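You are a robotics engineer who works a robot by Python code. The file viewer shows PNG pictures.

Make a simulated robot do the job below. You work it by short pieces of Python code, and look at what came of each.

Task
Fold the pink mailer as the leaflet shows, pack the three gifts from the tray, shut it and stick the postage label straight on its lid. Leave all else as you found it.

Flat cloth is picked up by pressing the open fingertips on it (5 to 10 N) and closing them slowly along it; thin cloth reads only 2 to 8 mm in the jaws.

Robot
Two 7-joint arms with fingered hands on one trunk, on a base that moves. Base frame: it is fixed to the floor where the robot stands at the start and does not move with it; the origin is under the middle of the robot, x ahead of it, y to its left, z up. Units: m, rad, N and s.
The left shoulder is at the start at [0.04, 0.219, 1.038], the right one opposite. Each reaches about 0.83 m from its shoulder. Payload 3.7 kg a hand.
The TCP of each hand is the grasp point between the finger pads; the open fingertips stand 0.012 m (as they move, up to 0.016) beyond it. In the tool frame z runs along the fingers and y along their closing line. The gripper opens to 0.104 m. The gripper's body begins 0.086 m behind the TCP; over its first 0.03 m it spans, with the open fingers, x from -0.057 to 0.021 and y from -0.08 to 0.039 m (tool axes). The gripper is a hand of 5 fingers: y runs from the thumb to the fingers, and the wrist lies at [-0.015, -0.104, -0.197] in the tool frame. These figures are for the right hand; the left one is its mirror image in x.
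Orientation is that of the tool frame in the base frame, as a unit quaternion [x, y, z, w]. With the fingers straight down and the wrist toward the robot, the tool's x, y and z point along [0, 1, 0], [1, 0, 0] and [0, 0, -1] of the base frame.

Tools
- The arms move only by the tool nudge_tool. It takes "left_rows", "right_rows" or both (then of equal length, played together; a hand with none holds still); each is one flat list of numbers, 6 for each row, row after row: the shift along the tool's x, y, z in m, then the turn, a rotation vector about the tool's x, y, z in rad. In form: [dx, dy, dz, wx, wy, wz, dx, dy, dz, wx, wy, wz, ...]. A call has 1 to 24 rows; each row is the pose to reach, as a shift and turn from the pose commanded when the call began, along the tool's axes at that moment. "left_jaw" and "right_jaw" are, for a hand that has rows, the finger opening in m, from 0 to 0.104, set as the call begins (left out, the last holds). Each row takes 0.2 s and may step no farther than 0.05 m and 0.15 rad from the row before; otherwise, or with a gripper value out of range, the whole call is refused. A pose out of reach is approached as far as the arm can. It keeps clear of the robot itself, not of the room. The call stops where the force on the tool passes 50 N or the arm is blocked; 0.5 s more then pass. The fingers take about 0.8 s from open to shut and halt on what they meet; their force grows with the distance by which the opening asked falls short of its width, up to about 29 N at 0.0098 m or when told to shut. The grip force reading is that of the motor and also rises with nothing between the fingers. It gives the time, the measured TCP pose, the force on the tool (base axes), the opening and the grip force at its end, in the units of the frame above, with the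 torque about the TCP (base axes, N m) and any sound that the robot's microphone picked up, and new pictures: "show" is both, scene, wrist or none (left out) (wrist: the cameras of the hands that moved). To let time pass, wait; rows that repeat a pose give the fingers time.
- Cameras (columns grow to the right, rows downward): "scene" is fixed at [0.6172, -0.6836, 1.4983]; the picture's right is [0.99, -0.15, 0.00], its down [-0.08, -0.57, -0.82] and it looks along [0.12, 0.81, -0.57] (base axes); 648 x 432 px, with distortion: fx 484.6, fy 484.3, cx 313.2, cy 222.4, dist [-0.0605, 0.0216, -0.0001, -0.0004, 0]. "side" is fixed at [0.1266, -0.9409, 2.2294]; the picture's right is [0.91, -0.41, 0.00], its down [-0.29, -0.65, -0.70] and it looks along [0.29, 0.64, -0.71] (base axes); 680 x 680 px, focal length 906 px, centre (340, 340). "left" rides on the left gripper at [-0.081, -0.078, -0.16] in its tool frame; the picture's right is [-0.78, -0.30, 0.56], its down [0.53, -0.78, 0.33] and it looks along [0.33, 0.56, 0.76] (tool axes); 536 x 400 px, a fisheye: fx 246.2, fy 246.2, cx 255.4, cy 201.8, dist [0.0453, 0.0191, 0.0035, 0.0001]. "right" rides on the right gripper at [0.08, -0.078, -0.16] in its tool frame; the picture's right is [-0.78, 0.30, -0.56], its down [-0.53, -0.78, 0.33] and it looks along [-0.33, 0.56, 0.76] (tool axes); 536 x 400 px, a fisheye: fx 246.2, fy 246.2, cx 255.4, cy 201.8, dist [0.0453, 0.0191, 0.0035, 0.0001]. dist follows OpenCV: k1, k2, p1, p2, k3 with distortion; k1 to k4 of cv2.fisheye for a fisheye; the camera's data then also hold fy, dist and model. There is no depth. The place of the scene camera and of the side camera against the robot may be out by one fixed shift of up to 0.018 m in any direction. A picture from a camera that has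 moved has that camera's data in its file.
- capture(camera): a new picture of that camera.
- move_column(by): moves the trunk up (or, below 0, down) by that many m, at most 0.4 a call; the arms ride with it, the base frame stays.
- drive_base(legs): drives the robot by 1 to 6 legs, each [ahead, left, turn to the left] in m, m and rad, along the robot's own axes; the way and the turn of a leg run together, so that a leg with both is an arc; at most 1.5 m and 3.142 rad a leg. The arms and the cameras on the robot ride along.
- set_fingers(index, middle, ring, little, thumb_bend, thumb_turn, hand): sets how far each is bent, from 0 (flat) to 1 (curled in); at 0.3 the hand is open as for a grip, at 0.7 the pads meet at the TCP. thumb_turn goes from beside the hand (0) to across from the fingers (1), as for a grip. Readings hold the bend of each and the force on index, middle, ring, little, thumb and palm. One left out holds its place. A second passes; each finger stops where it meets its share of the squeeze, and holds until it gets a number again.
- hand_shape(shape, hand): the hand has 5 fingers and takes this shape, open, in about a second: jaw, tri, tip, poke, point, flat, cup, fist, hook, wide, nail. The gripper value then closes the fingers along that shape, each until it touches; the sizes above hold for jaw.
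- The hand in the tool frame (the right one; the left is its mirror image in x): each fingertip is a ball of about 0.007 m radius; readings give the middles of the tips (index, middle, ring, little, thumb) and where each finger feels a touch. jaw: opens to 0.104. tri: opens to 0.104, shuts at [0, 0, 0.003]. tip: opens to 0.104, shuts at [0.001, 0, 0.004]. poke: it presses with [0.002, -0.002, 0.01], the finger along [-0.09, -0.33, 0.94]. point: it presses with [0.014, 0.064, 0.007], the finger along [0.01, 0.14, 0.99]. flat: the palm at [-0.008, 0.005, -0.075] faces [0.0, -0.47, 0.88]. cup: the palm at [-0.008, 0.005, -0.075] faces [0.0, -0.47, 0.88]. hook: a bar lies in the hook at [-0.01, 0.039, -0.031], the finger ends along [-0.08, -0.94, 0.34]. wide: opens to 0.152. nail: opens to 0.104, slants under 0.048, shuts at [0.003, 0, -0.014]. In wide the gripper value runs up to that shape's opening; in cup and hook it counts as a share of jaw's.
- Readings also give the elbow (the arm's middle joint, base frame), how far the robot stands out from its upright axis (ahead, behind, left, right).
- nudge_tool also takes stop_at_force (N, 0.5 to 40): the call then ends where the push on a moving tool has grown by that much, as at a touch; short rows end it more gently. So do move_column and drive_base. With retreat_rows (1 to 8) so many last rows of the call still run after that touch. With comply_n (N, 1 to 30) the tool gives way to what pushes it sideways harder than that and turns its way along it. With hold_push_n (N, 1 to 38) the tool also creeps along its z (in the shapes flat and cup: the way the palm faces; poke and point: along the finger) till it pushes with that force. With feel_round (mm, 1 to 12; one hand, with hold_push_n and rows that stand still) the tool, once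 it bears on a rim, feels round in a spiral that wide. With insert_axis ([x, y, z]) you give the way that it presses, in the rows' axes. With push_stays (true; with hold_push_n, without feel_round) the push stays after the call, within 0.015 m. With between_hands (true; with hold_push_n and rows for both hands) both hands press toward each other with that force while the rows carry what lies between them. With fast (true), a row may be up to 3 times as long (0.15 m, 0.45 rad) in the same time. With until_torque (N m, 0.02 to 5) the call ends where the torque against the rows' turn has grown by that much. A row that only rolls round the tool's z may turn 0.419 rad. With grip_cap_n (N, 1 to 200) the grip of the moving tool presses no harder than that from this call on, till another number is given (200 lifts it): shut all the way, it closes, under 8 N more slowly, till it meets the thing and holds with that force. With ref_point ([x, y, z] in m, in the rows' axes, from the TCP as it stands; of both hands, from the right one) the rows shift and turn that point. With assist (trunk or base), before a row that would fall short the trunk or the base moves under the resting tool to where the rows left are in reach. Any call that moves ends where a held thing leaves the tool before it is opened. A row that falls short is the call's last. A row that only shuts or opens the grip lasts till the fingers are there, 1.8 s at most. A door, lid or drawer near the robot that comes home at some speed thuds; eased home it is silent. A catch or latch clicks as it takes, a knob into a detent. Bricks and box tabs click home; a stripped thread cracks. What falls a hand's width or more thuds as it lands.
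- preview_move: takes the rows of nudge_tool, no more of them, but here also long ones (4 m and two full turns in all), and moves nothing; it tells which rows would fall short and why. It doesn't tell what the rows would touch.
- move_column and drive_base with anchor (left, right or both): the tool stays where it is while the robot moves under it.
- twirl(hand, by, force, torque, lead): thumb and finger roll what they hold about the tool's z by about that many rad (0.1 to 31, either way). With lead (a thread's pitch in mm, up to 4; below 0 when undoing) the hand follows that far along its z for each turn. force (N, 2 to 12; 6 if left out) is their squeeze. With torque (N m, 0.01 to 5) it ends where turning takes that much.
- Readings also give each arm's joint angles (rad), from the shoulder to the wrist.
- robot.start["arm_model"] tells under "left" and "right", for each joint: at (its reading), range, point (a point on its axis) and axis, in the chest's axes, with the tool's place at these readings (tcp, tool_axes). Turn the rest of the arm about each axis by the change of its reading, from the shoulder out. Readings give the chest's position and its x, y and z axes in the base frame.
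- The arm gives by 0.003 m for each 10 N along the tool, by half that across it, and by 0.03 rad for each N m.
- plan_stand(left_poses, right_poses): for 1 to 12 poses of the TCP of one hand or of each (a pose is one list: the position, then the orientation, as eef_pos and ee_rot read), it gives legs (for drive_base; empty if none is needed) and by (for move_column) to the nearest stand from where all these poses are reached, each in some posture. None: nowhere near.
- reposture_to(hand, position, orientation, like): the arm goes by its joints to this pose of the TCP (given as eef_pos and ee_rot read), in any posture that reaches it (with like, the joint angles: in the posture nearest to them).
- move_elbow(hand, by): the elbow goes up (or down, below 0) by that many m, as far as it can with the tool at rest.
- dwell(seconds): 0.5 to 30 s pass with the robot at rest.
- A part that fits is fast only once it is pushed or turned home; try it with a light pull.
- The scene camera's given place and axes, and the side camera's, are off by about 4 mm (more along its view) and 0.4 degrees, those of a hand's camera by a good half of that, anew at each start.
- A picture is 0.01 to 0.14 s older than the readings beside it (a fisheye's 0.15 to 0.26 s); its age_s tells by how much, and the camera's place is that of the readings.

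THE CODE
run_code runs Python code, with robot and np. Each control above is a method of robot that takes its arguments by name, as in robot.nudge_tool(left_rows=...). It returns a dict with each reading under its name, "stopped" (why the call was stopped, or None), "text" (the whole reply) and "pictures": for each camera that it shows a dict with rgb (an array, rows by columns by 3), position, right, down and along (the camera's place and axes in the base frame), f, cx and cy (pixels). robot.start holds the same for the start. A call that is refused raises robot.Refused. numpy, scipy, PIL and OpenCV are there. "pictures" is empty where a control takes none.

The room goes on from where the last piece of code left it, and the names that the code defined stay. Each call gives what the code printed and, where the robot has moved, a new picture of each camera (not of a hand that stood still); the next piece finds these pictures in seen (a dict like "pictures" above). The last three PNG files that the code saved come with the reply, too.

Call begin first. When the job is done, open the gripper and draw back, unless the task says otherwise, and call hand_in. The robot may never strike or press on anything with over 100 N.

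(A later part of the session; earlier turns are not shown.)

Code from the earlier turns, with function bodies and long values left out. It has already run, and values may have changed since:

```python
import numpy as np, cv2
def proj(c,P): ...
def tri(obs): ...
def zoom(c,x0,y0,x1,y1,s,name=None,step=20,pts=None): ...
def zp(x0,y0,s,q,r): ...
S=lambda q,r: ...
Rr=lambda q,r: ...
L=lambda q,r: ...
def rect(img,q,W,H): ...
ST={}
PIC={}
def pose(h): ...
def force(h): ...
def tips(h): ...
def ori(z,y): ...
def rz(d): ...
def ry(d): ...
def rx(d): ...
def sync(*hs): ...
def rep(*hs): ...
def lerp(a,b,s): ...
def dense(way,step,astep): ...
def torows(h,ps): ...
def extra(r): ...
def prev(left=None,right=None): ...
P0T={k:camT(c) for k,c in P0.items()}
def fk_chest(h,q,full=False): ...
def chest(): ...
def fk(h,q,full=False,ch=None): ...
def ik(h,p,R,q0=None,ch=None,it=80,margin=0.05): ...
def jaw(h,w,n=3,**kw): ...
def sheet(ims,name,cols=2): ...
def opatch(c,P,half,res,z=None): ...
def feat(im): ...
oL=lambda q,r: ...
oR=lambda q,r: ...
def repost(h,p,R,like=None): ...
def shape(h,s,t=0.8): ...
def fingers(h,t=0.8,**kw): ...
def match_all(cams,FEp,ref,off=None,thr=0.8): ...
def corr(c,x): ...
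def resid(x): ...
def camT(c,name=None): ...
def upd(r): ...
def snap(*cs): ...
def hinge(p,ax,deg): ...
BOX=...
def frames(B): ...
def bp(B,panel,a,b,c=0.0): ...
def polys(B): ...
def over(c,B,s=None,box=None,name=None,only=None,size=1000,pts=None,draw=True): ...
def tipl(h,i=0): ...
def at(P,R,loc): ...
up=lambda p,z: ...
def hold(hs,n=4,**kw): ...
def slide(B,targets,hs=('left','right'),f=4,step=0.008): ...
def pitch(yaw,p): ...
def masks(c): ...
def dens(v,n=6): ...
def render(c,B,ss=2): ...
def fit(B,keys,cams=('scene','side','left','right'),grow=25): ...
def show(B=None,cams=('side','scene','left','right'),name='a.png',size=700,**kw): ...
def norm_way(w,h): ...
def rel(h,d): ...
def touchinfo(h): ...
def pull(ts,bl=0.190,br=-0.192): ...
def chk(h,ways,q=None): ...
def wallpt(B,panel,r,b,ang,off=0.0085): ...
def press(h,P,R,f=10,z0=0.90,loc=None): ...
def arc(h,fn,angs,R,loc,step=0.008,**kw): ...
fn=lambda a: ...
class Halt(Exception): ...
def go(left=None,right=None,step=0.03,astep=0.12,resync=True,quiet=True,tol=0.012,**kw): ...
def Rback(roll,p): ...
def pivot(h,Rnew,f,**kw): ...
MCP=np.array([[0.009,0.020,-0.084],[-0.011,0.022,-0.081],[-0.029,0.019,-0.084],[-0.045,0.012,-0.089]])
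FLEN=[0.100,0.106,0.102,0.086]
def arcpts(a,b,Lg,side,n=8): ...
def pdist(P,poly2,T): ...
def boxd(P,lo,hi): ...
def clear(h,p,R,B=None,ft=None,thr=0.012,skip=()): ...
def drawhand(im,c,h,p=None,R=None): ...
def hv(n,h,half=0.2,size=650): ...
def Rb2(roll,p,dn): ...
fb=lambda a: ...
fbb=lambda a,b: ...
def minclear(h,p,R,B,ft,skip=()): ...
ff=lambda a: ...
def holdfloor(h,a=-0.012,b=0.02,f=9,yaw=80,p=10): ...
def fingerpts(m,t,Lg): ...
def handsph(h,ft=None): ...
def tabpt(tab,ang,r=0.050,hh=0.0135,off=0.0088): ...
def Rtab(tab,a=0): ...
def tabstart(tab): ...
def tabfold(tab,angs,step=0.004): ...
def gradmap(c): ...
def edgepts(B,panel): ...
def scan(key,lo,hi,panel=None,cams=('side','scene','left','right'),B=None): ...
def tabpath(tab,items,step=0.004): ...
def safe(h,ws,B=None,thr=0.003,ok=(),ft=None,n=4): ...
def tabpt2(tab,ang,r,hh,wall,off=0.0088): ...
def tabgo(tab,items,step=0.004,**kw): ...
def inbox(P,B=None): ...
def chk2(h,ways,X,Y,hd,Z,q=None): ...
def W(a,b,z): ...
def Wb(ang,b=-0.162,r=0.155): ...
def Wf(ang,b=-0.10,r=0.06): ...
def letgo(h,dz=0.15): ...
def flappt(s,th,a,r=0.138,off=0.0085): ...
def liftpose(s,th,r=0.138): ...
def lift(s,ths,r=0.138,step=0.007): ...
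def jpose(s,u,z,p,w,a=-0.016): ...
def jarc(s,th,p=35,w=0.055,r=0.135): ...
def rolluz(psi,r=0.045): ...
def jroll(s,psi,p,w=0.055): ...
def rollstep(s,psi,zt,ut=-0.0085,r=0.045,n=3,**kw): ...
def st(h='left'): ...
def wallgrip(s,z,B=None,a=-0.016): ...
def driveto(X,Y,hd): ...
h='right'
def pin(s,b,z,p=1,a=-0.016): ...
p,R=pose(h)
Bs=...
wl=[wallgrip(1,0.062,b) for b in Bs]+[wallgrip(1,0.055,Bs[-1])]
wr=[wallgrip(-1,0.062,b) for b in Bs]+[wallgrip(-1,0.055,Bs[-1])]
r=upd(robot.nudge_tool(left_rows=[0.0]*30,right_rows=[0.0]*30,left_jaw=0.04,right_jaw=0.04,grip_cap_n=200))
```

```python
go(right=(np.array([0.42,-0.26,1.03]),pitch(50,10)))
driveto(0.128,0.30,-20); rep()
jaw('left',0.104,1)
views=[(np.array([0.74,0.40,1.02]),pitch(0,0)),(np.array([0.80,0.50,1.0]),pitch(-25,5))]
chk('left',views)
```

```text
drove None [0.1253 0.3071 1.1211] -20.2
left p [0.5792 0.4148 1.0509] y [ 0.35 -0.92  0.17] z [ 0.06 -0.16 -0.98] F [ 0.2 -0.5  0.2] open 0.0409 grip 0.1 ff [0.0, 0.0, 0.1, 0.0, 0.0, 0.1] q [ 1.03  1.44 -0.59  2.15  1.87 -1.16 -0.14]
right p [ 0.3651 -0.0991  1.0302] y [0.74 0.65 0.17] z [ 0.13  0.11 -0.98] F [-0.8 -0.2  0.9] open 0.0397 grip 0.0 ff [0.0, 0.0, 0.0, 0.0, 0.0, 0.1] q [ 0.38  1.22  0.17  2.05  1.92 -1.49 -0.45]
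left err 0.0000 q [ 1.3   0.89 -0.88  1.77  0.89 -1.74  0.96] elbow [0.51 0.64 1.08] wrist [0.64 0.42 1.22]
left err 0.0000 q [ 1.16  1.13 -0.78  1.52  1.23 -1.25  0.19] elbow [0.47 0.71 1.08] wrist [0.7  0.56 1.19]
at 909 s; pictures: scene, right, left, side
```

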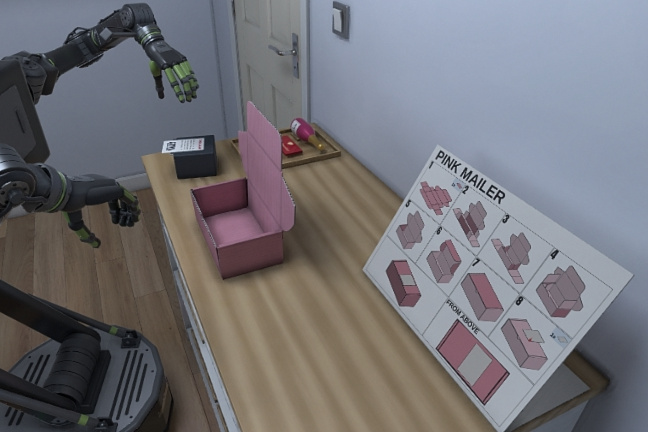

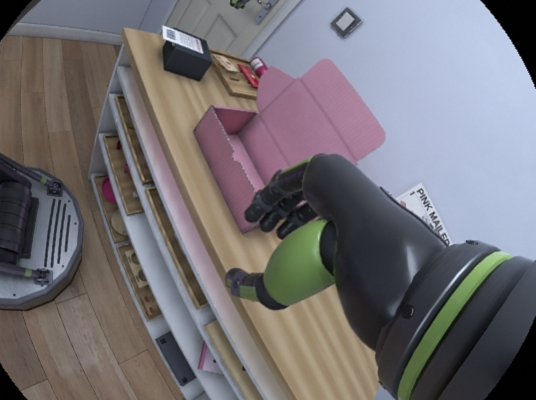

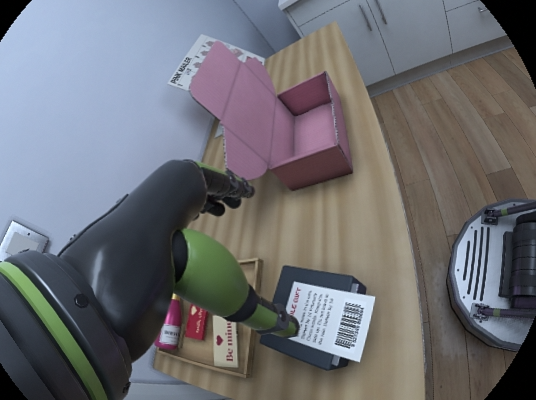

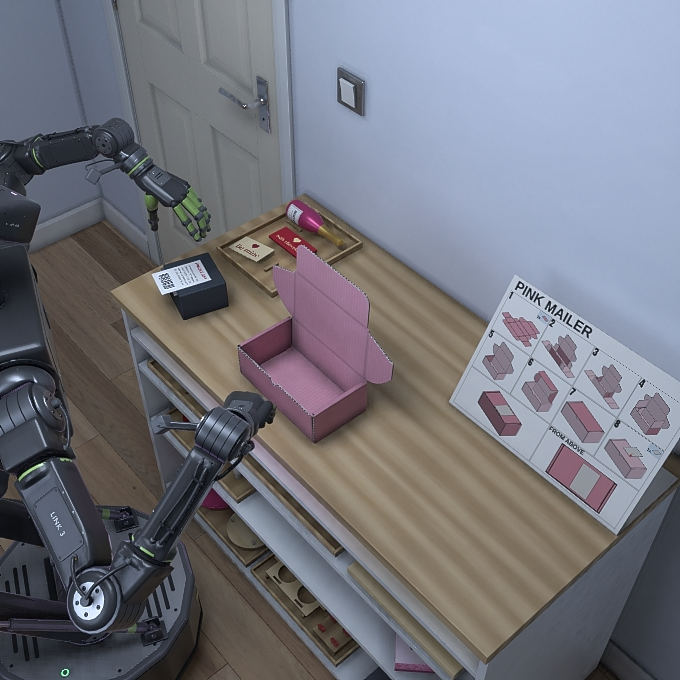

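```python
V=[]
views=[(np.array([0.76,0.55,1.02]),pitch(0,20)),(np.array([0.90,0.58,0.98]),pitch(0,15)),(np.array([0.80,0.60,0.96]),pitch(10,55))]
chk('left',views)
for v in views:
    safe('left',[v]); go(left=v); upd(robot.dwell(seconds=0.5)); snap('left'); V.append(PIC['left'])
snap('side','scene')
sheet([zoom(c,120,20,500,380,1.9) for c in V]+[zoom(PIC['side'],200,180,380,320,4)],'a.png')
```

```text
left err 0.0001 q [ 0.86  1.43 -0.64  1.98  0.81 -1.17  0.93] elbow [0.4  0.77 1.1 ] wrist [0.59 0.57 1.17]
left err 0.0000 q [ 1.09  1.01 -0.68  1.23  0.81 -1.06  0.42] elbow [0.48 0.68 1.05] wrist [0.75 0.6  1.14]
left err 0.0000 q [ 0.19  1.37 -0.5   1.94 -0.47 -1.03  1.84] elbow [0.37 0.77 1.05] wrist [0.58 0.58 0.99]
at 916 s; pictures: scene, left, side, a.png
```

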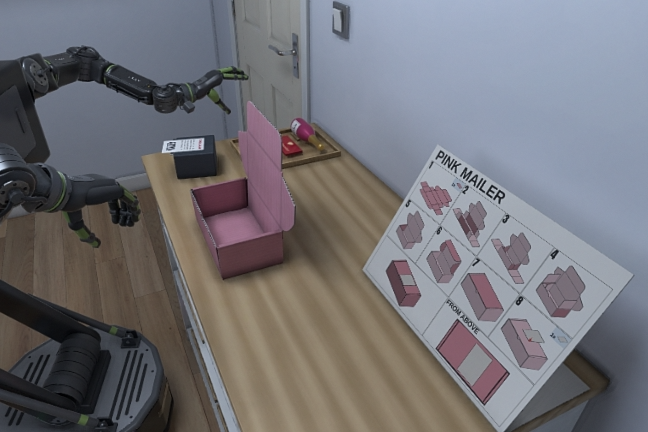

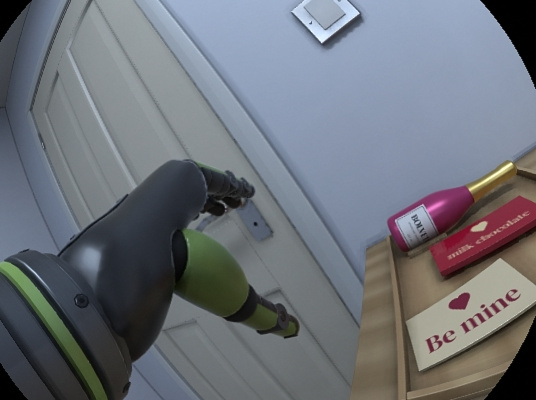

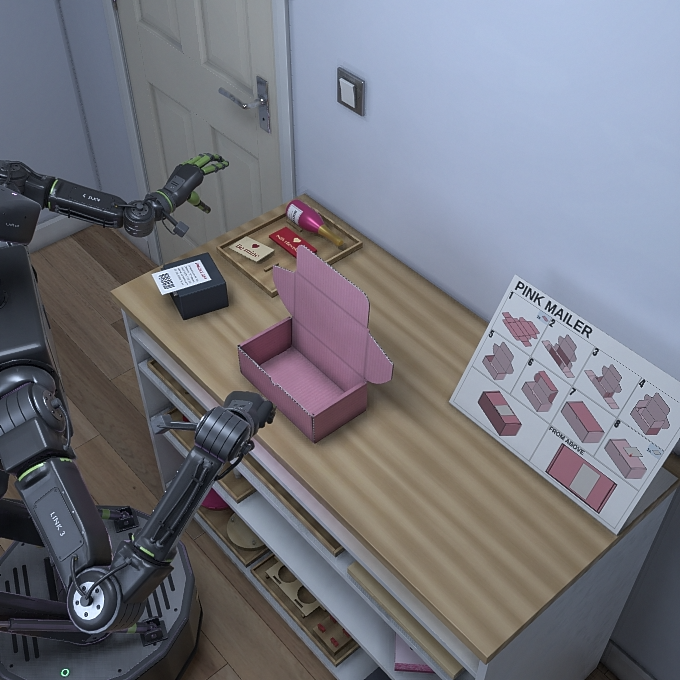

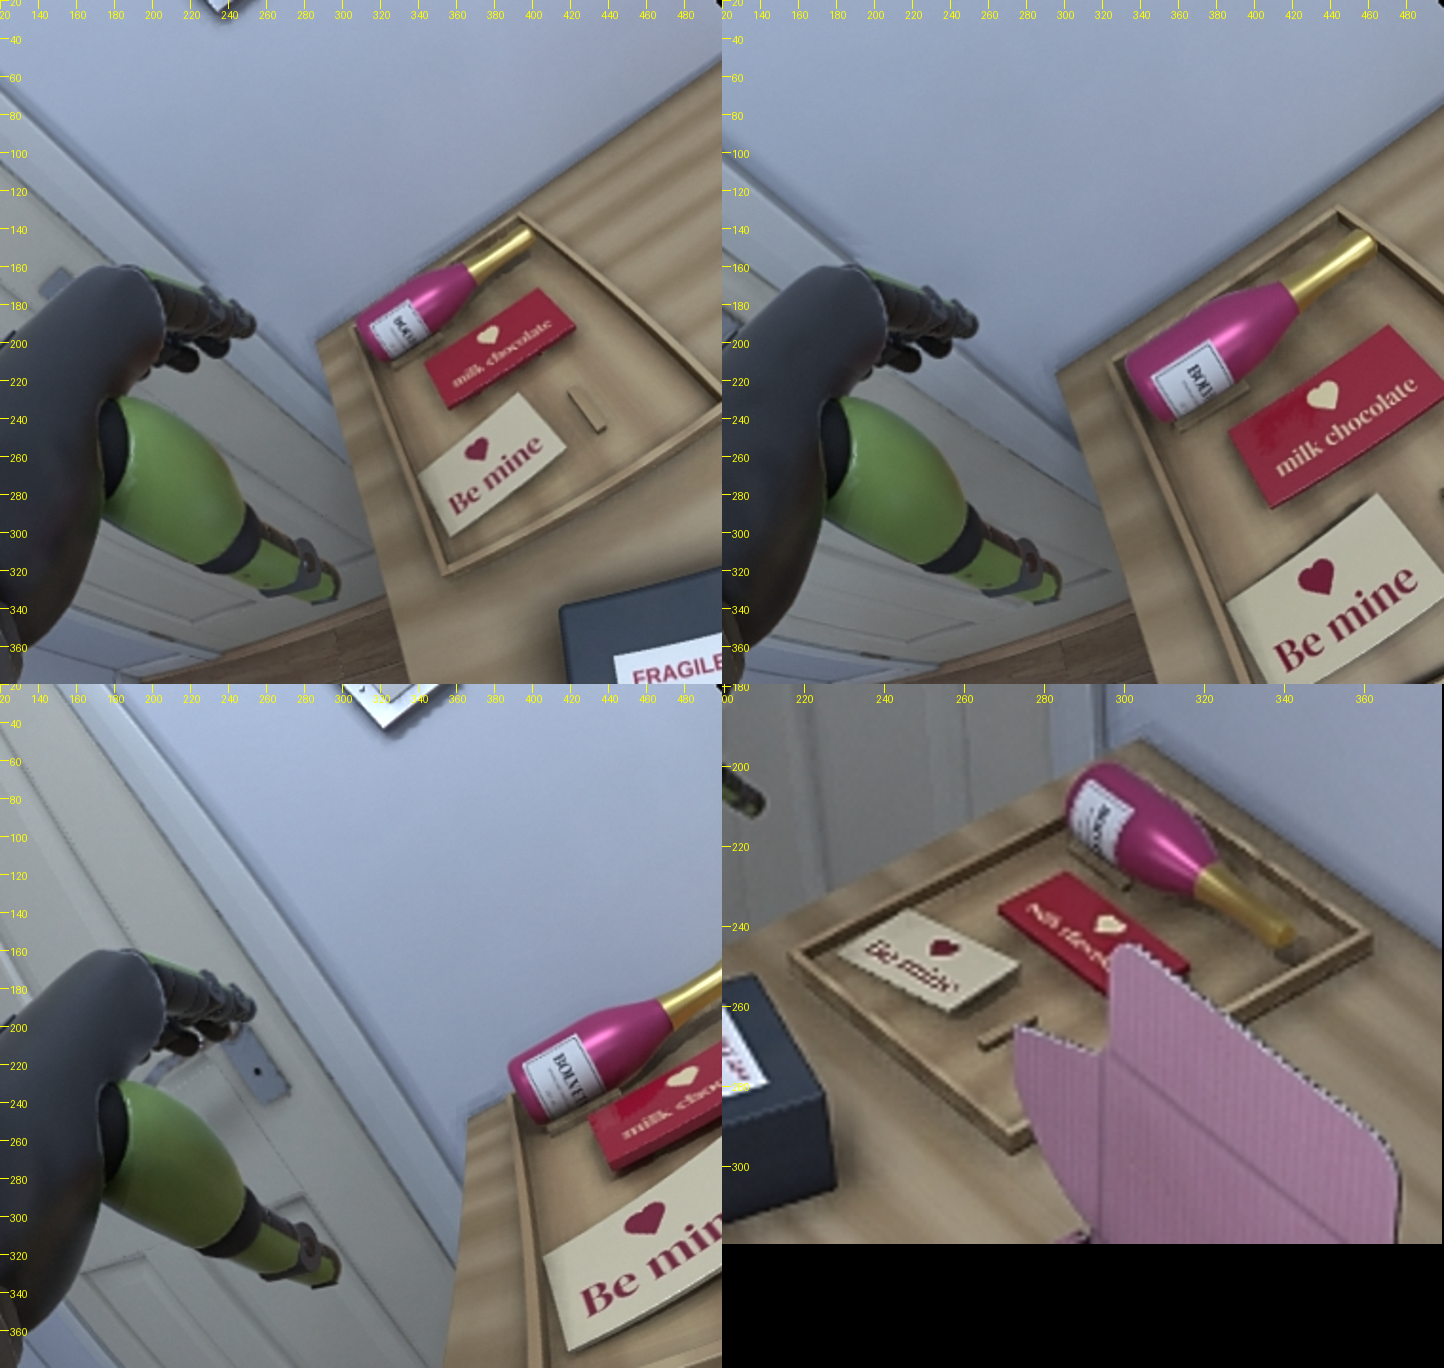

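```python
print(type(P0T), list(P0T.keys()) if isinstance(P0T,dict) else len(P0T))
S0=P0T['side']; C0=P0T['scene']
sheet([zoom(V[0],295,120,455,320,4.4),zoom(V[1],320,120,536,400,3.2)],'a.png')
sheet([zoom(V[2],380,150,536,380,3.9),zoom(S0,215,185,370,300,5.5)],'b.png')
zoom(C0,225,105,345,180,9,name='c.png');
```

```text
<class 'dict'> ['scene', 'right', 'left', 'side']
at 916 s; pictures: a.png, b.png, c.png
```

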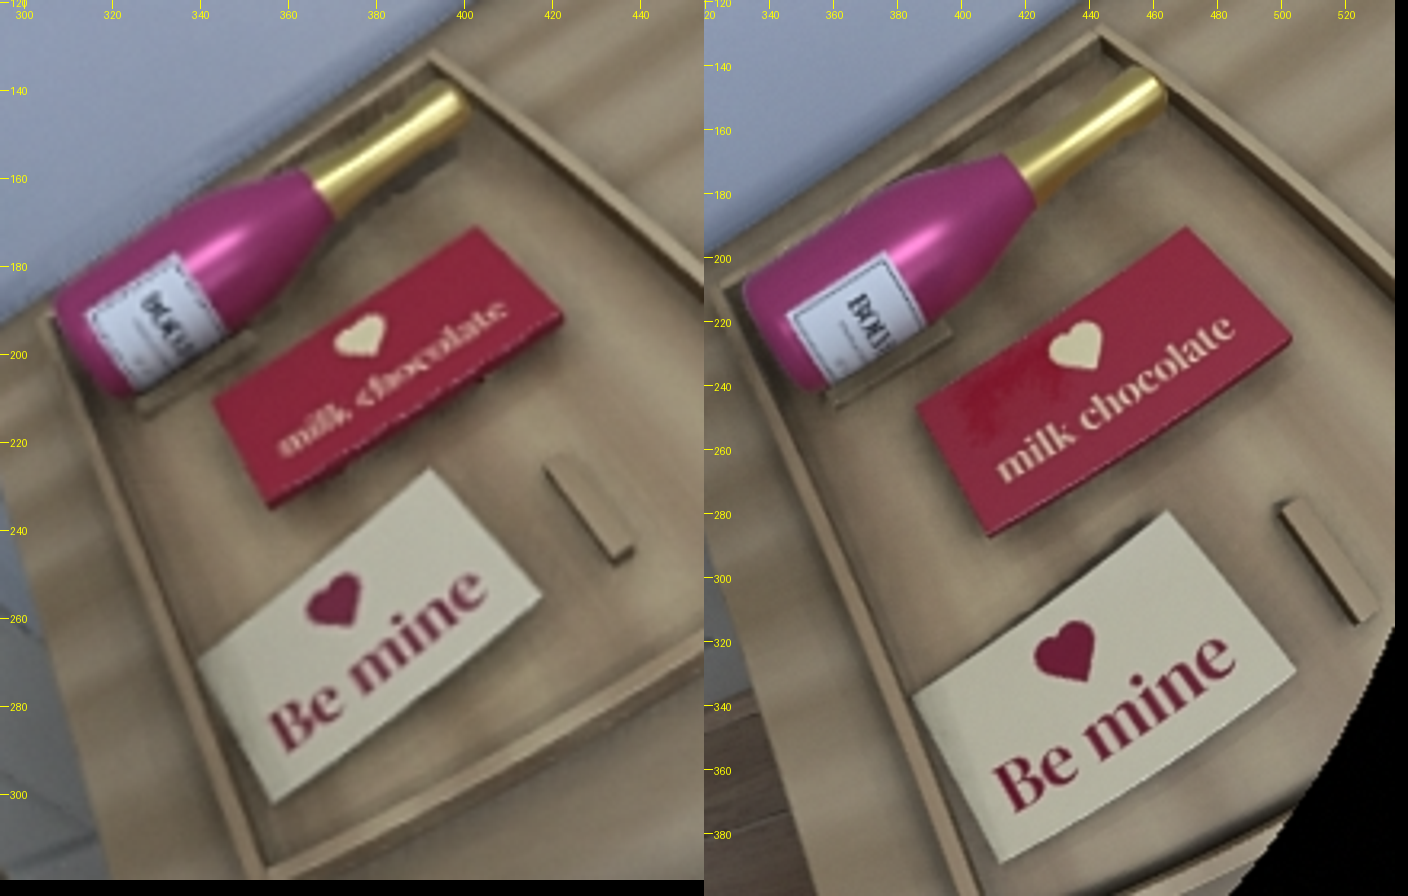

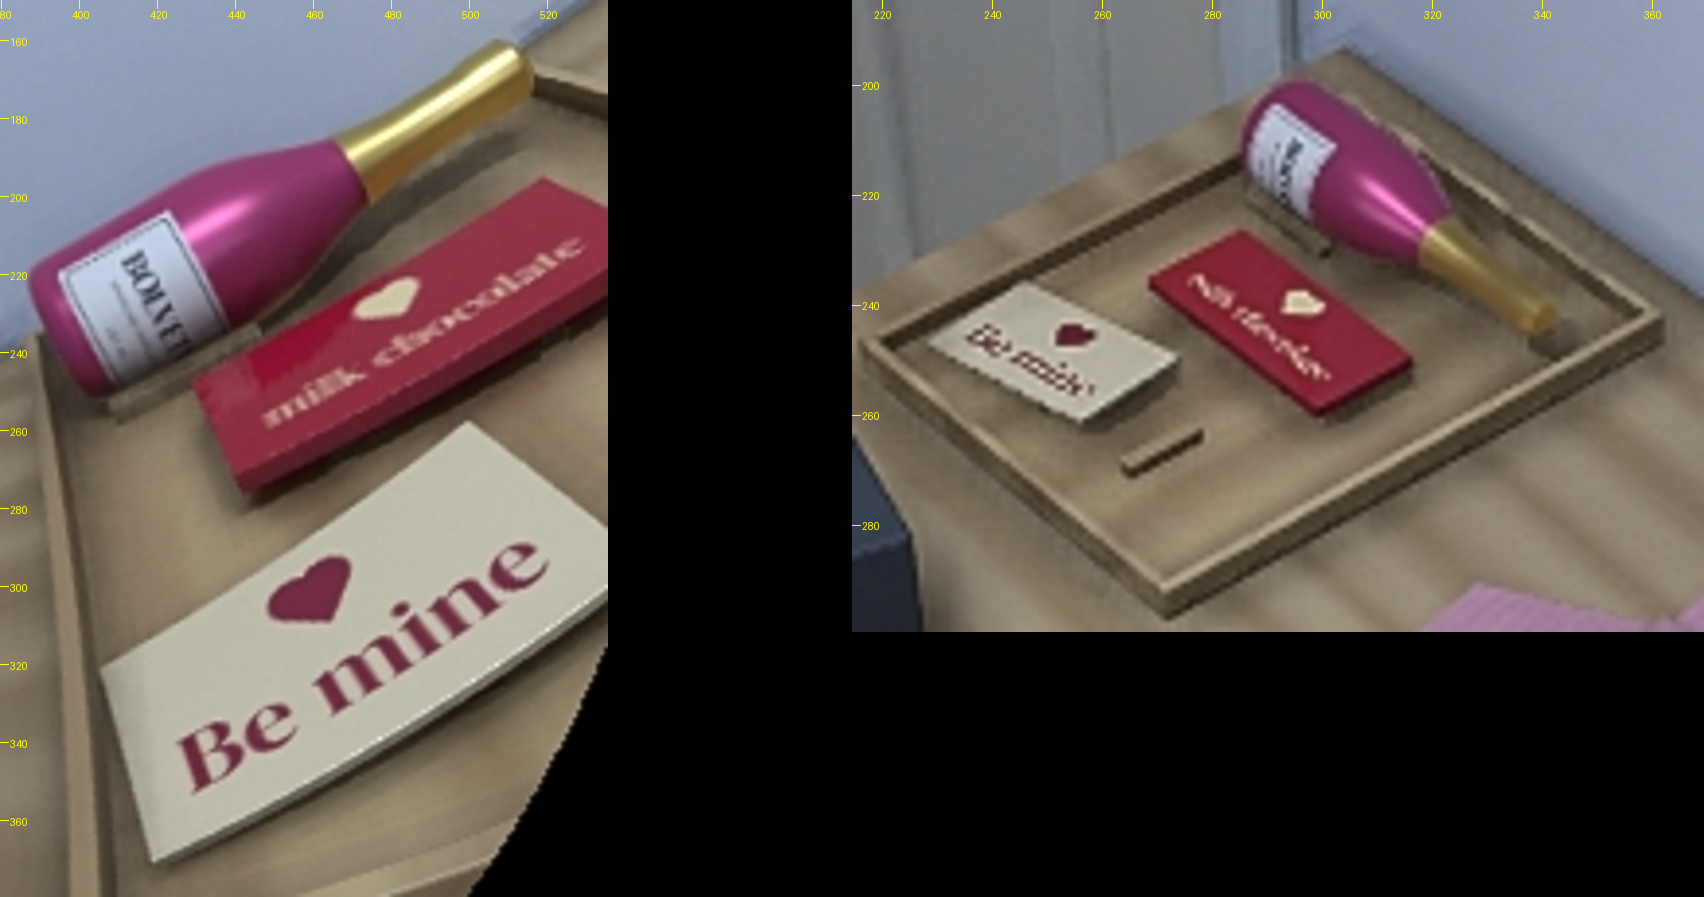

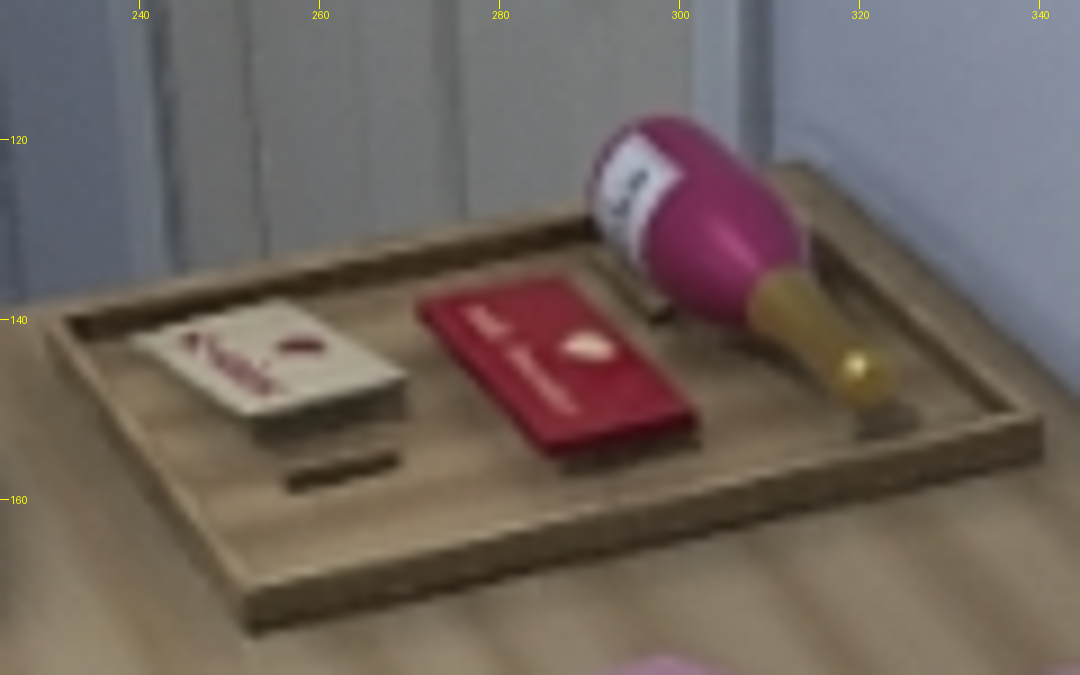

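```python
def Z(x0,y0,s,ox=0,oy=0): return lambda u,v:(x0+(u-ox)/s-0.5,y0+(v-oy)/s-0.5)
z0=Z(295,120,4.4); z1=Z(320,120,3.2,704); z2=Z(380,150,3.9); zs=Z(215,185,5.5,852); zc=Z(225,105,9)
pts={
'card BL':[(V[0],z0(197,664)),(V[1],z1(913,699)),(V[2],z2(100,671)),(S0,zs(1018,281)),(C0,zc(280,298))],
'card FL':[(V[0],z0(274,803)),(V[1],z1(1002,863)),(V[2],z2(152,861)),(S0,zs(927,341)),(C0,zc(132,340))],
'card BR':[(V[0],z0(430,467)),(V[1],z1(1167,510)),(V[2],z2(468,421)),(S0,zs(1180,357)),(C0,zc(406,374))],
'card FR':[(V[0],z0(542,595)),(V[1],z1(1297,669)),(S0,zs(1082,420)),(C0,zc(245,414))],
'choc BL':[(V[0],z0(212,399)),(V[1],z1(916,405)),(V[2],z2(190,381)),(S0,zs(1241,229)),(C0,zc(560,274))],
'choc FL':[(V[0],z0(267,501)),(V[1],z1(988,533)),(V[2],z2(237,469)),(S0,zs(1148,277)),(C0,zc(415,299))],
'choc BR':[(V[0],z0(477,226)),(V[1],z1(1186,226)),(V[2],z2(545,177)),(S0,zs(1413,359)),(C0,zc(697,411))],
'choc FR':[(V[0],z0(564,316)),(V[1],z1(1292,337)),(S0,zs(1319,409)),(C0,zc(545,443))],
'choc FL low':[(V[0],z0(271,510)),(V[2],z2(246,495)),(S0,zs(1149,286))],
'neck base':[(V[0],z0(321,193)),(V[1],z1(1020,180)),(V[2],z2(352,172)),(S0,zs(1436,240)),(C0,zc(781,298))],
'neck tip':[(V[0],z0(452,106)),(V[1],z1(1143,91)),(V[2],z2(505,70)),(S0,zs(1538,314)),(C0,zc(863,380))],
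'tray FL':[(V[0],z0(255,876)),(S0,zs(866,343)),(C0,zc(50,318))],
'tray BR':[(V[0],z0(432,53)),(V[1],z1(1100,30)),(S0,zs(1660,314)),(C0,zc(1037,415))],
'tray FR':[(S0,zs(1168,594)),(C0,zc(252,598))],
'riser a':[(V[0],z0(553,461)),(V[1],z1(1290,501)),(S0,zs(1198,430)),(C0,zc(395,452))],
}
G={}
for k,o in pts.items():
    P,e=tri(o); G[k]=P; print(k,P,e)
for n in ('card','choc'):
    c=np.mean([G[n+' '+k] for k in ('BL','FL','BR','FR')],0); L=(G[n+' BL']+G[n+' FL']-G[n+' BR']-G[n+' FR'])/2; Wd=(G[n+' BL']+G[n+' BR']-G[n+' FL']-G[n+' FR'])/2
    print(n,c,'L',L,np.linalg.norm(L).round(4),'W',Wd,np.linalg.norm(Wd).round(4))
```

```text
card BL [0.8284 0.542  0.8315] [1.3, 2.3, 0.8, 3.5, 1.8]
card FL [0.7719 0.535  0.8305] [1.3, 2.0, 1.1, 3.0, 1.5]
card BR [0.8421 0.4451 0.8413] [1.5, 1.5, 1.8, 3.0, 1.6]
card FR [0.7832 0.4377 0.8423] [1.5, 2.4, 3.0, 1.4]
choc BL [0.9185 0.4969 0.8422] [1.3, 1.3, 1.4, 3.2, 1.7]
choc FL [0.8642 0.4962 0.8432] [1.0, 1.2, 0.8, 3.0, 1.7]
choc BR [0.9199 0.3788 0.8407] [1.3, 1.0, 1.0, 3.4, 1.8]
choc FR [0.8654 0.3783 0.8408] [0.6, 1.0, 2.7, 1.7]
choc FL low [0.863  0.4971 0.8351] [2.8, 0.6, 1.8]
neck base [0.9676 0.4185 0.8554] [1.0, 1.1, 2.1, 2.8, 2.2]
neck tip [0.9703 0.3549 0.8529] [0.8, 0.7, 1.6, 2.9, 1.6]
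tray FL [0.7474 0.5462 0.8381] [3.5, 3.6, 1.5]
tray BR [1.0237 0.3338 0.8375] [1.1, 0.6, 2.9, 2.0]
tray FR [0.746  0.3314 0.8342] [2.3, 1.9]
riser a [0.8249 0.4099 0.8322] [1.8, 2.1, 3.3, 1.4]
card [0.8064 0.4899 0.8364] L [-0.0125  0.0971 -0.0108] 0.0985 W [ 0.0577  0.0072 -0.    ] 0.0582
choc [0.892  0.4376 0.8417] L [-0.0013  0.118   0.0019] 0.118 W [ 0.0544  0.0006 -0.0005] 0.0544
at 916 s; pictures: none, as the robot has not moved
```

```python
S1=dict(PIC['side'],rgb=S0['rgb']); C1=dict(PIC['scene'],rgb=C0['rgb'])
for k,o in pts.items():
    o=[(S1 if c is S0 else C1 if c is C0 else c,uv) for c,uv in o]
    P,e=tri(o); G[k]=P; print(k,P,e)
for n in ('card','choc'):
    c=np.mean([G[n+' '+k] for k in ('BL','FL','BR','FR')],0); L=(G[n+' BL']+G[n+' FL']-G[n+' BR']-G[n+' FR'])/2; Wd=(G[n+' BL']+G[n+' BR']-G[n+' FL']-G[n+' FR'])/2
    G[n]=c; print(n,c,'L',L,np.linalg.norm(L).round(4),'W',Wd,np.linalg.norm(Wd).round(4))
def bottlepts(x,z,ang,y0,r,prof=((0,1),(0.07,1),(0.095,0.85),(0.125,0.42),(0.185,0.36))):
    out=[]
    for s,k in prof:
        for t in np.linspace(0,2*np.pi,24,endpoint=False):
            out.append(np.array([x,y0,z])+rz(ang).apply([r*k*np.cos(t),-s,r*k*np.sin(t)]))
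    return np.array(out)
BP=bottlepts(0.965,0.855,1.5,0.540,0.0275)
sheet([zoom(V[0],295,120,425,230,5,pts=BP),zoom(V[1],320,120,490,260,4,pts=BP),zoom(V[2],380,150,536,270,4.4,pts=BP),zoom(S1,275,190,350,255,9,pts=BP),zoom(C1,280,110,335,160,11,pts=BP)],'a.png')
```

```text
card BL [0.8313 0.5423 0.8297] [0.3, 1.8, 1.4, 0.6, 0.6]
card FL [0.7743 0.535  0.8293] [0.4, 2.3, 2.0, 0.7, 0.7]
card BR [0.8449 0.4446 0.8399] [0.4, 1.9, 2.0, 0.5, 0.2]
card FR [0.7858 0.4371 0.8417] [0.7, 1.0, 0.5, 0.1]
choc BL [0.922  0.4971 0.8402] [0.6, 1.6, 1.3, 0.2, 0.3]
choc FL [0.8674 0.4962 0.8414] [0.2, 1.5, 1.0, 0.5, 0.2]
choc BR [0.923  0.3779 0.8395] [0.5, 1.4, 0.9, 0.1, 0.3]
choc FR [0.8683 0.3775 0.8398] [0.8, 1.6, 0.7, 0.3]
choc FL low [0.8695 0.4978 0.833 ] [0.3, 1.6, 0.7]
neck base [0.9711 0.418  0.8539] [0.4, 1.7, 1.9, 0.9, 0.6]
neck tip [0.9736 0.3539 0.8517] [0.4, 1.1, 1.3, 0.5, 0.1]
tray FL [0.7513 0.5467 0.8363] [1.1, 0.4, 0.2]
tray BR [1.0271 0.333  0.8364] [0.5, 1.8, 0.4, 0.3]
tray FR [0.7524 0.333  0.8321] [0.1, 0.1]
riser a [0.8277 0.4093 0.8313] [0.8, 1.1, 0.1, 0.1]
card [0.8091 0.4897 0.8351] L [-0.0125  0.0978 -0.0113] 0.0993 W [ 0.0581  0.0074 -0.0007] 0.0585
choc [0.8952 0.4372 0.8402] L [-0.001   0.1189  0.0011] 0.1189 W [ 0.0547  0.0007 -0.0008] 0.0547
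at 916 s; pictures: a.png
```

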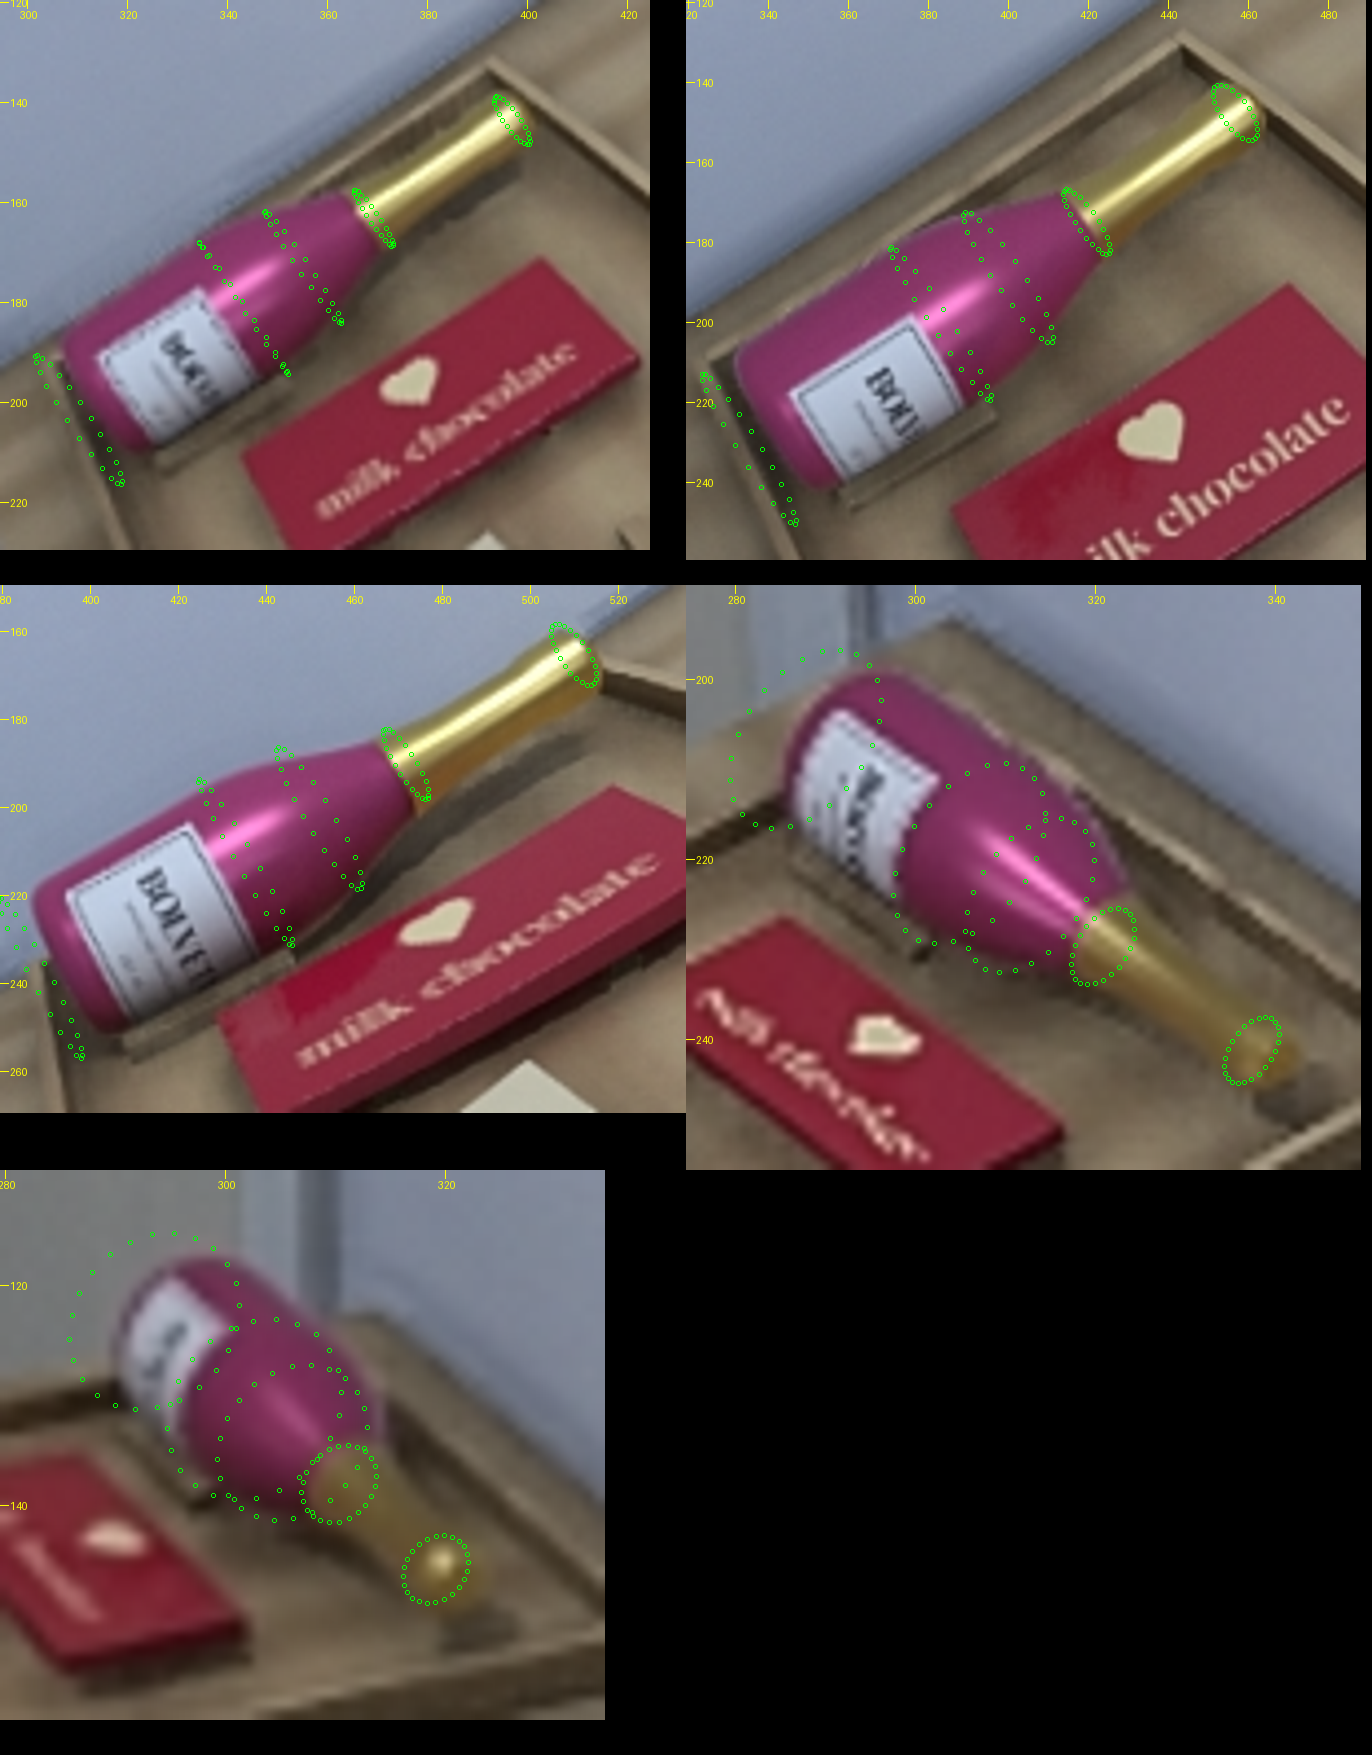

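```python
go(left=(np.array([0.86,0.46,0.96]),pitch(0,5)))
shape('left','tri',0.5); jaw('left',0.067,6); upd(robot.dwell(seconds=0.5)); TRI=np.array(ST['left_fingertips']); print(TRI,ST['left_opening'])
def bottleclear(h,p,R,ft=None):
    C,r,nm=handsph(h,ft); P=p+R.apply(C); s=0.529-P[:,1]; rr=np.interp(s,[0,0.068,0.085,0.108,0.18],[0.026,0.026,0.023,0.012,0.010])
    d=np.hypot(np.hypot(P[:,0]-0.970,P[:,2]-0.853)-rr,np.maximum(0,np.maximum(-s,s-0.18)))-r; i=d.argmin(); return nm[i],round(d[i]*1000,1)
for Y in (0.415,0.422,0.43,0.437):
    print(Y,bottleclear('left',np.array([0.8952,Y,0.840]),pitch(0.5,0)))
for a in (-0.004,-0.008,-0.012):
    print(a,clear('left',bp(BOX,'floor',a,-0.01,0.013),rz(BOX['yaw'])*pitch(0,0),thr=0.015))
chk('left',[(np.array([0.8952,0.422,0.84]),pitch(0,0)),(np.array([0.6,0.3,1.0]),pitch(0,0)),(bp(BOX,'floor',-0.01,-0.01,0.15),pitch(0,0)),(bp(BOX,'floor',-0.01,-0.01,0.013),pitch(0,0))])
print(MCP,FLEN)
```

```text
[[-0.0081  0.0408  0.0036]
 [ 0.0083  0.0407  0.0035]
 [ 0.0254 -0.0071 -0.0553]
 [ 0.0369 -0.0094 -0.0619]
 [ 0.0001 -0.0412  0.0029]] 0.0674
0.415 ('middle', np.float64(-4.1))
0.422 ('middle', np.float64(-7.4))
0.43 ('middle', np.float64(-5.7))
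0.437 ('middle', np.float64(-5.9))
-0.004 floor-indexT 1, floor-middleT 1, floor-thumbT 1, front-thumb -1, back-middle 6, back-index 12, table-indexT 3, table-middleT 3, table-thumbT 4
-0.008 floor-indexT 1, floor-middleT 1, floor-thumbT 1, front-thumb -5, back-middle 10, table-indexT 3, table-middleT 3, table-thumbT 4
-0.012 floor-indexT 1, floor-middleT 1, floor-thumbT 1, front-thumb -8, back-middle 14, table-indexT 3, table-middleT 3, table-thumbT 4
left err 0.0000 q [ 1.11  0.6  -0.83  0.94  0.66 -1.13  0.57] elbow [0.53 0.57 1.01] wrist [0.79 0.44 1.04]
left err 0.0001 q [ 1.47  0.72 -1.18  2.16  1.01 -1.96  1.56] elbow [0.54 0.59 1.1 ] wrist [0.5  0.32 1.2 ]
left err 0.0000 q [ 1.56 -0.03 -1.39  1.32  0.85 -1.78  1.57] elbow [0.52 0.36 1.12] wrist [0.51 0.07 1.17]
left err 0.0001 q [ 1.34 -0.03 -1.55  1.28  0.7  -1.6   1.67] elbow [0.52 0.36 1.05] wrist [0.51 0.07 1.03]
[[ 0.009  0.02  -0.084]
 [-0.011  0.022 -0.081]
 [-0.029  0.019 -0.084]
 [-0.045  0.012 -0.089]] [0.1, 0.106, 0.102, 0.086]
at 923 s; pictures: scene, left, side
```

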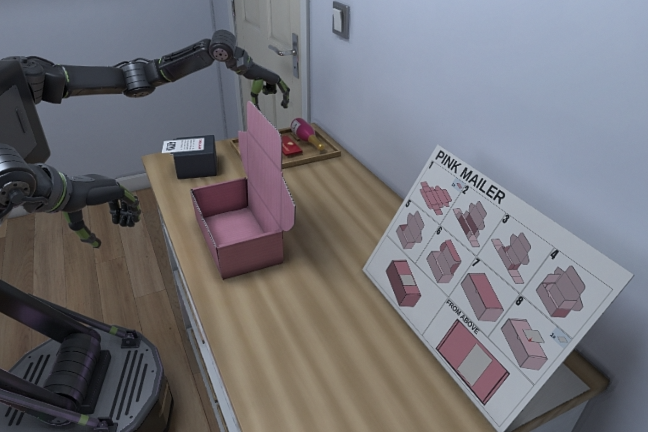

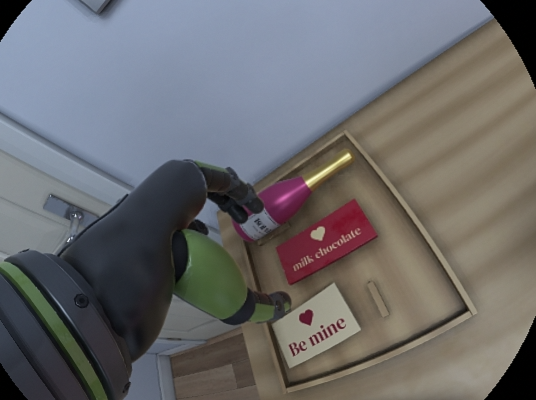

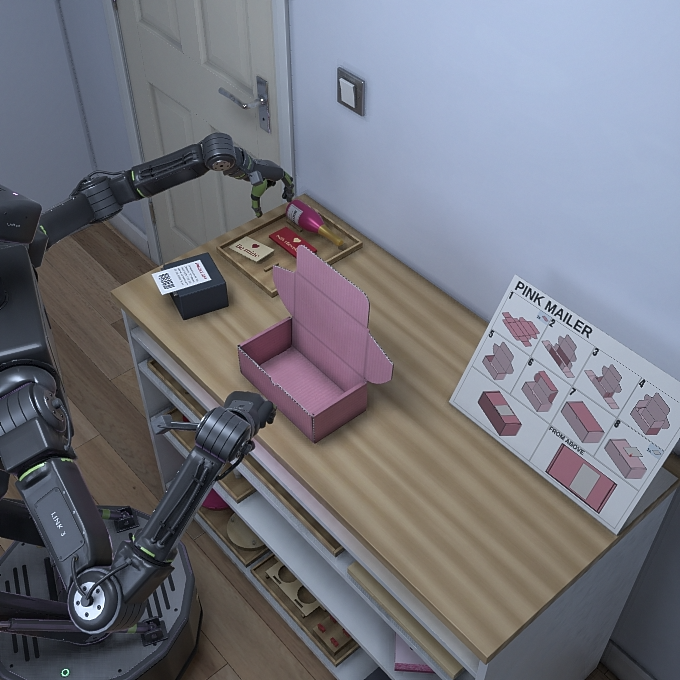

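```python
C,r,nm=handsph('left')
for c,rr,n in zip(C,r,nm):
    if n.startswith(('middle','thumb')): print(n,c,rr)
snap(); p,R=pose('left'); P=p+R.apply(C[[i for i,n in enumerate(nm) if n.startswith(('middle','thumb','index'))]])
ims=[]
for n,s in (('scene',10),('side',10),('right',10)):
    uv=proj(PIC[n],P); ims.append(zoom(PIC[n],*(uv.min(0)-12),*(uv.max(0)+12),s,pts=P))
sheet(ims,'a.png',cols=3)
```

```text
middle [ 0.011  0.022 -0.081] 0.0095
middle [ 0.0107  0.0309 -0.0727] 0.0095
middle [ 0.0104  0.0399 -0.0644] 0.0095
middle [ 0.0101  0.0488 -0.0561] 0.0095
middle [ 0.0097  0.0577 -0.0478] 0.0095
middle [ 0.0093  0.0575 -0.0325] 0.0085
middle [ 0.0088  0.0573 -0.0171] 0.0085
middle [ 0.0086  0.049  -0.0068] 0.0085
middleT [0.0083 0.0407 0.0035] 0.0072
thumb [-0.006 -0.035 -0.108] 0.015
thumb [-0.0098 -0.0405 -0.0967] 0.015
thumb [-0.0125 -0.0449 -0.0847] 0.015
thumb [-0.014  -0.0482 -0.0721] 0.015
thumb [-0.0145 -0.0502 -0.0592] 0.0095
thumb [-0.0138 -0.0509 -0.0461] 0.0095
thumb [-0.0119 -0.0504 -0.0331] 0.0095
thumb [-0.0089 -0.0485 -0.0205] 0.0095
thumb [-0.0049 -0.0455 -0.0084] 0.0095
thumbT [ 0.0001 -0.0412  0.0029] 0.0072
at 923 s; pictures: a.png
```

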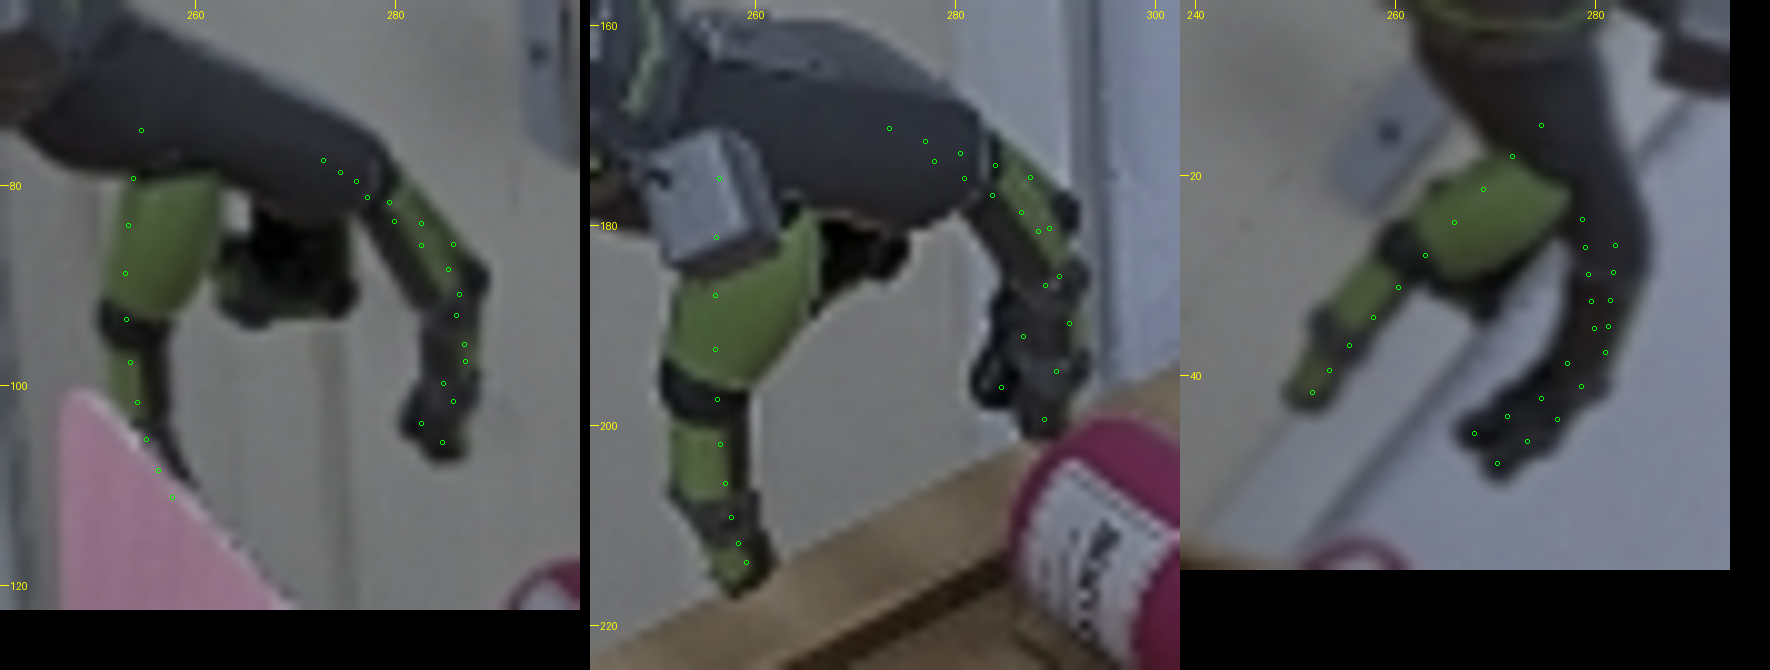

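```python
h='left'; Pg=np.array([0.892,0.412,0.839]); R=pitch(0.5,0); print(bottleclear(h,Pg,R))
go(left=[(up(Pg,0.90),R),(up(Pg,0.862),R)],step=0.02); upd(robot.dwell(seconds=0.5)); print(pose(h)[0],tips(h)[[0,1,4]])
snap('left','scene','side')
cp=np.array([G['choc '+k] for k in ('BL','FL','BR','FR')])
sheet([zoom(PIC['left'],170,110,380,360,3.4,pts=cp),zoom(PIC['side'],255,190,350,275,8,pts=cp)],'a.png')
```

```text
('middle', np.float64(0.3))
[0.8904 0.4138 0.8647] [[0.9313 0.4062 0.8612]
 [0.931  0.4226 0.8612]
 [0.8492 0.4133 0.8618]]
at 925 s; pictures: scene, left, side, a.png
```

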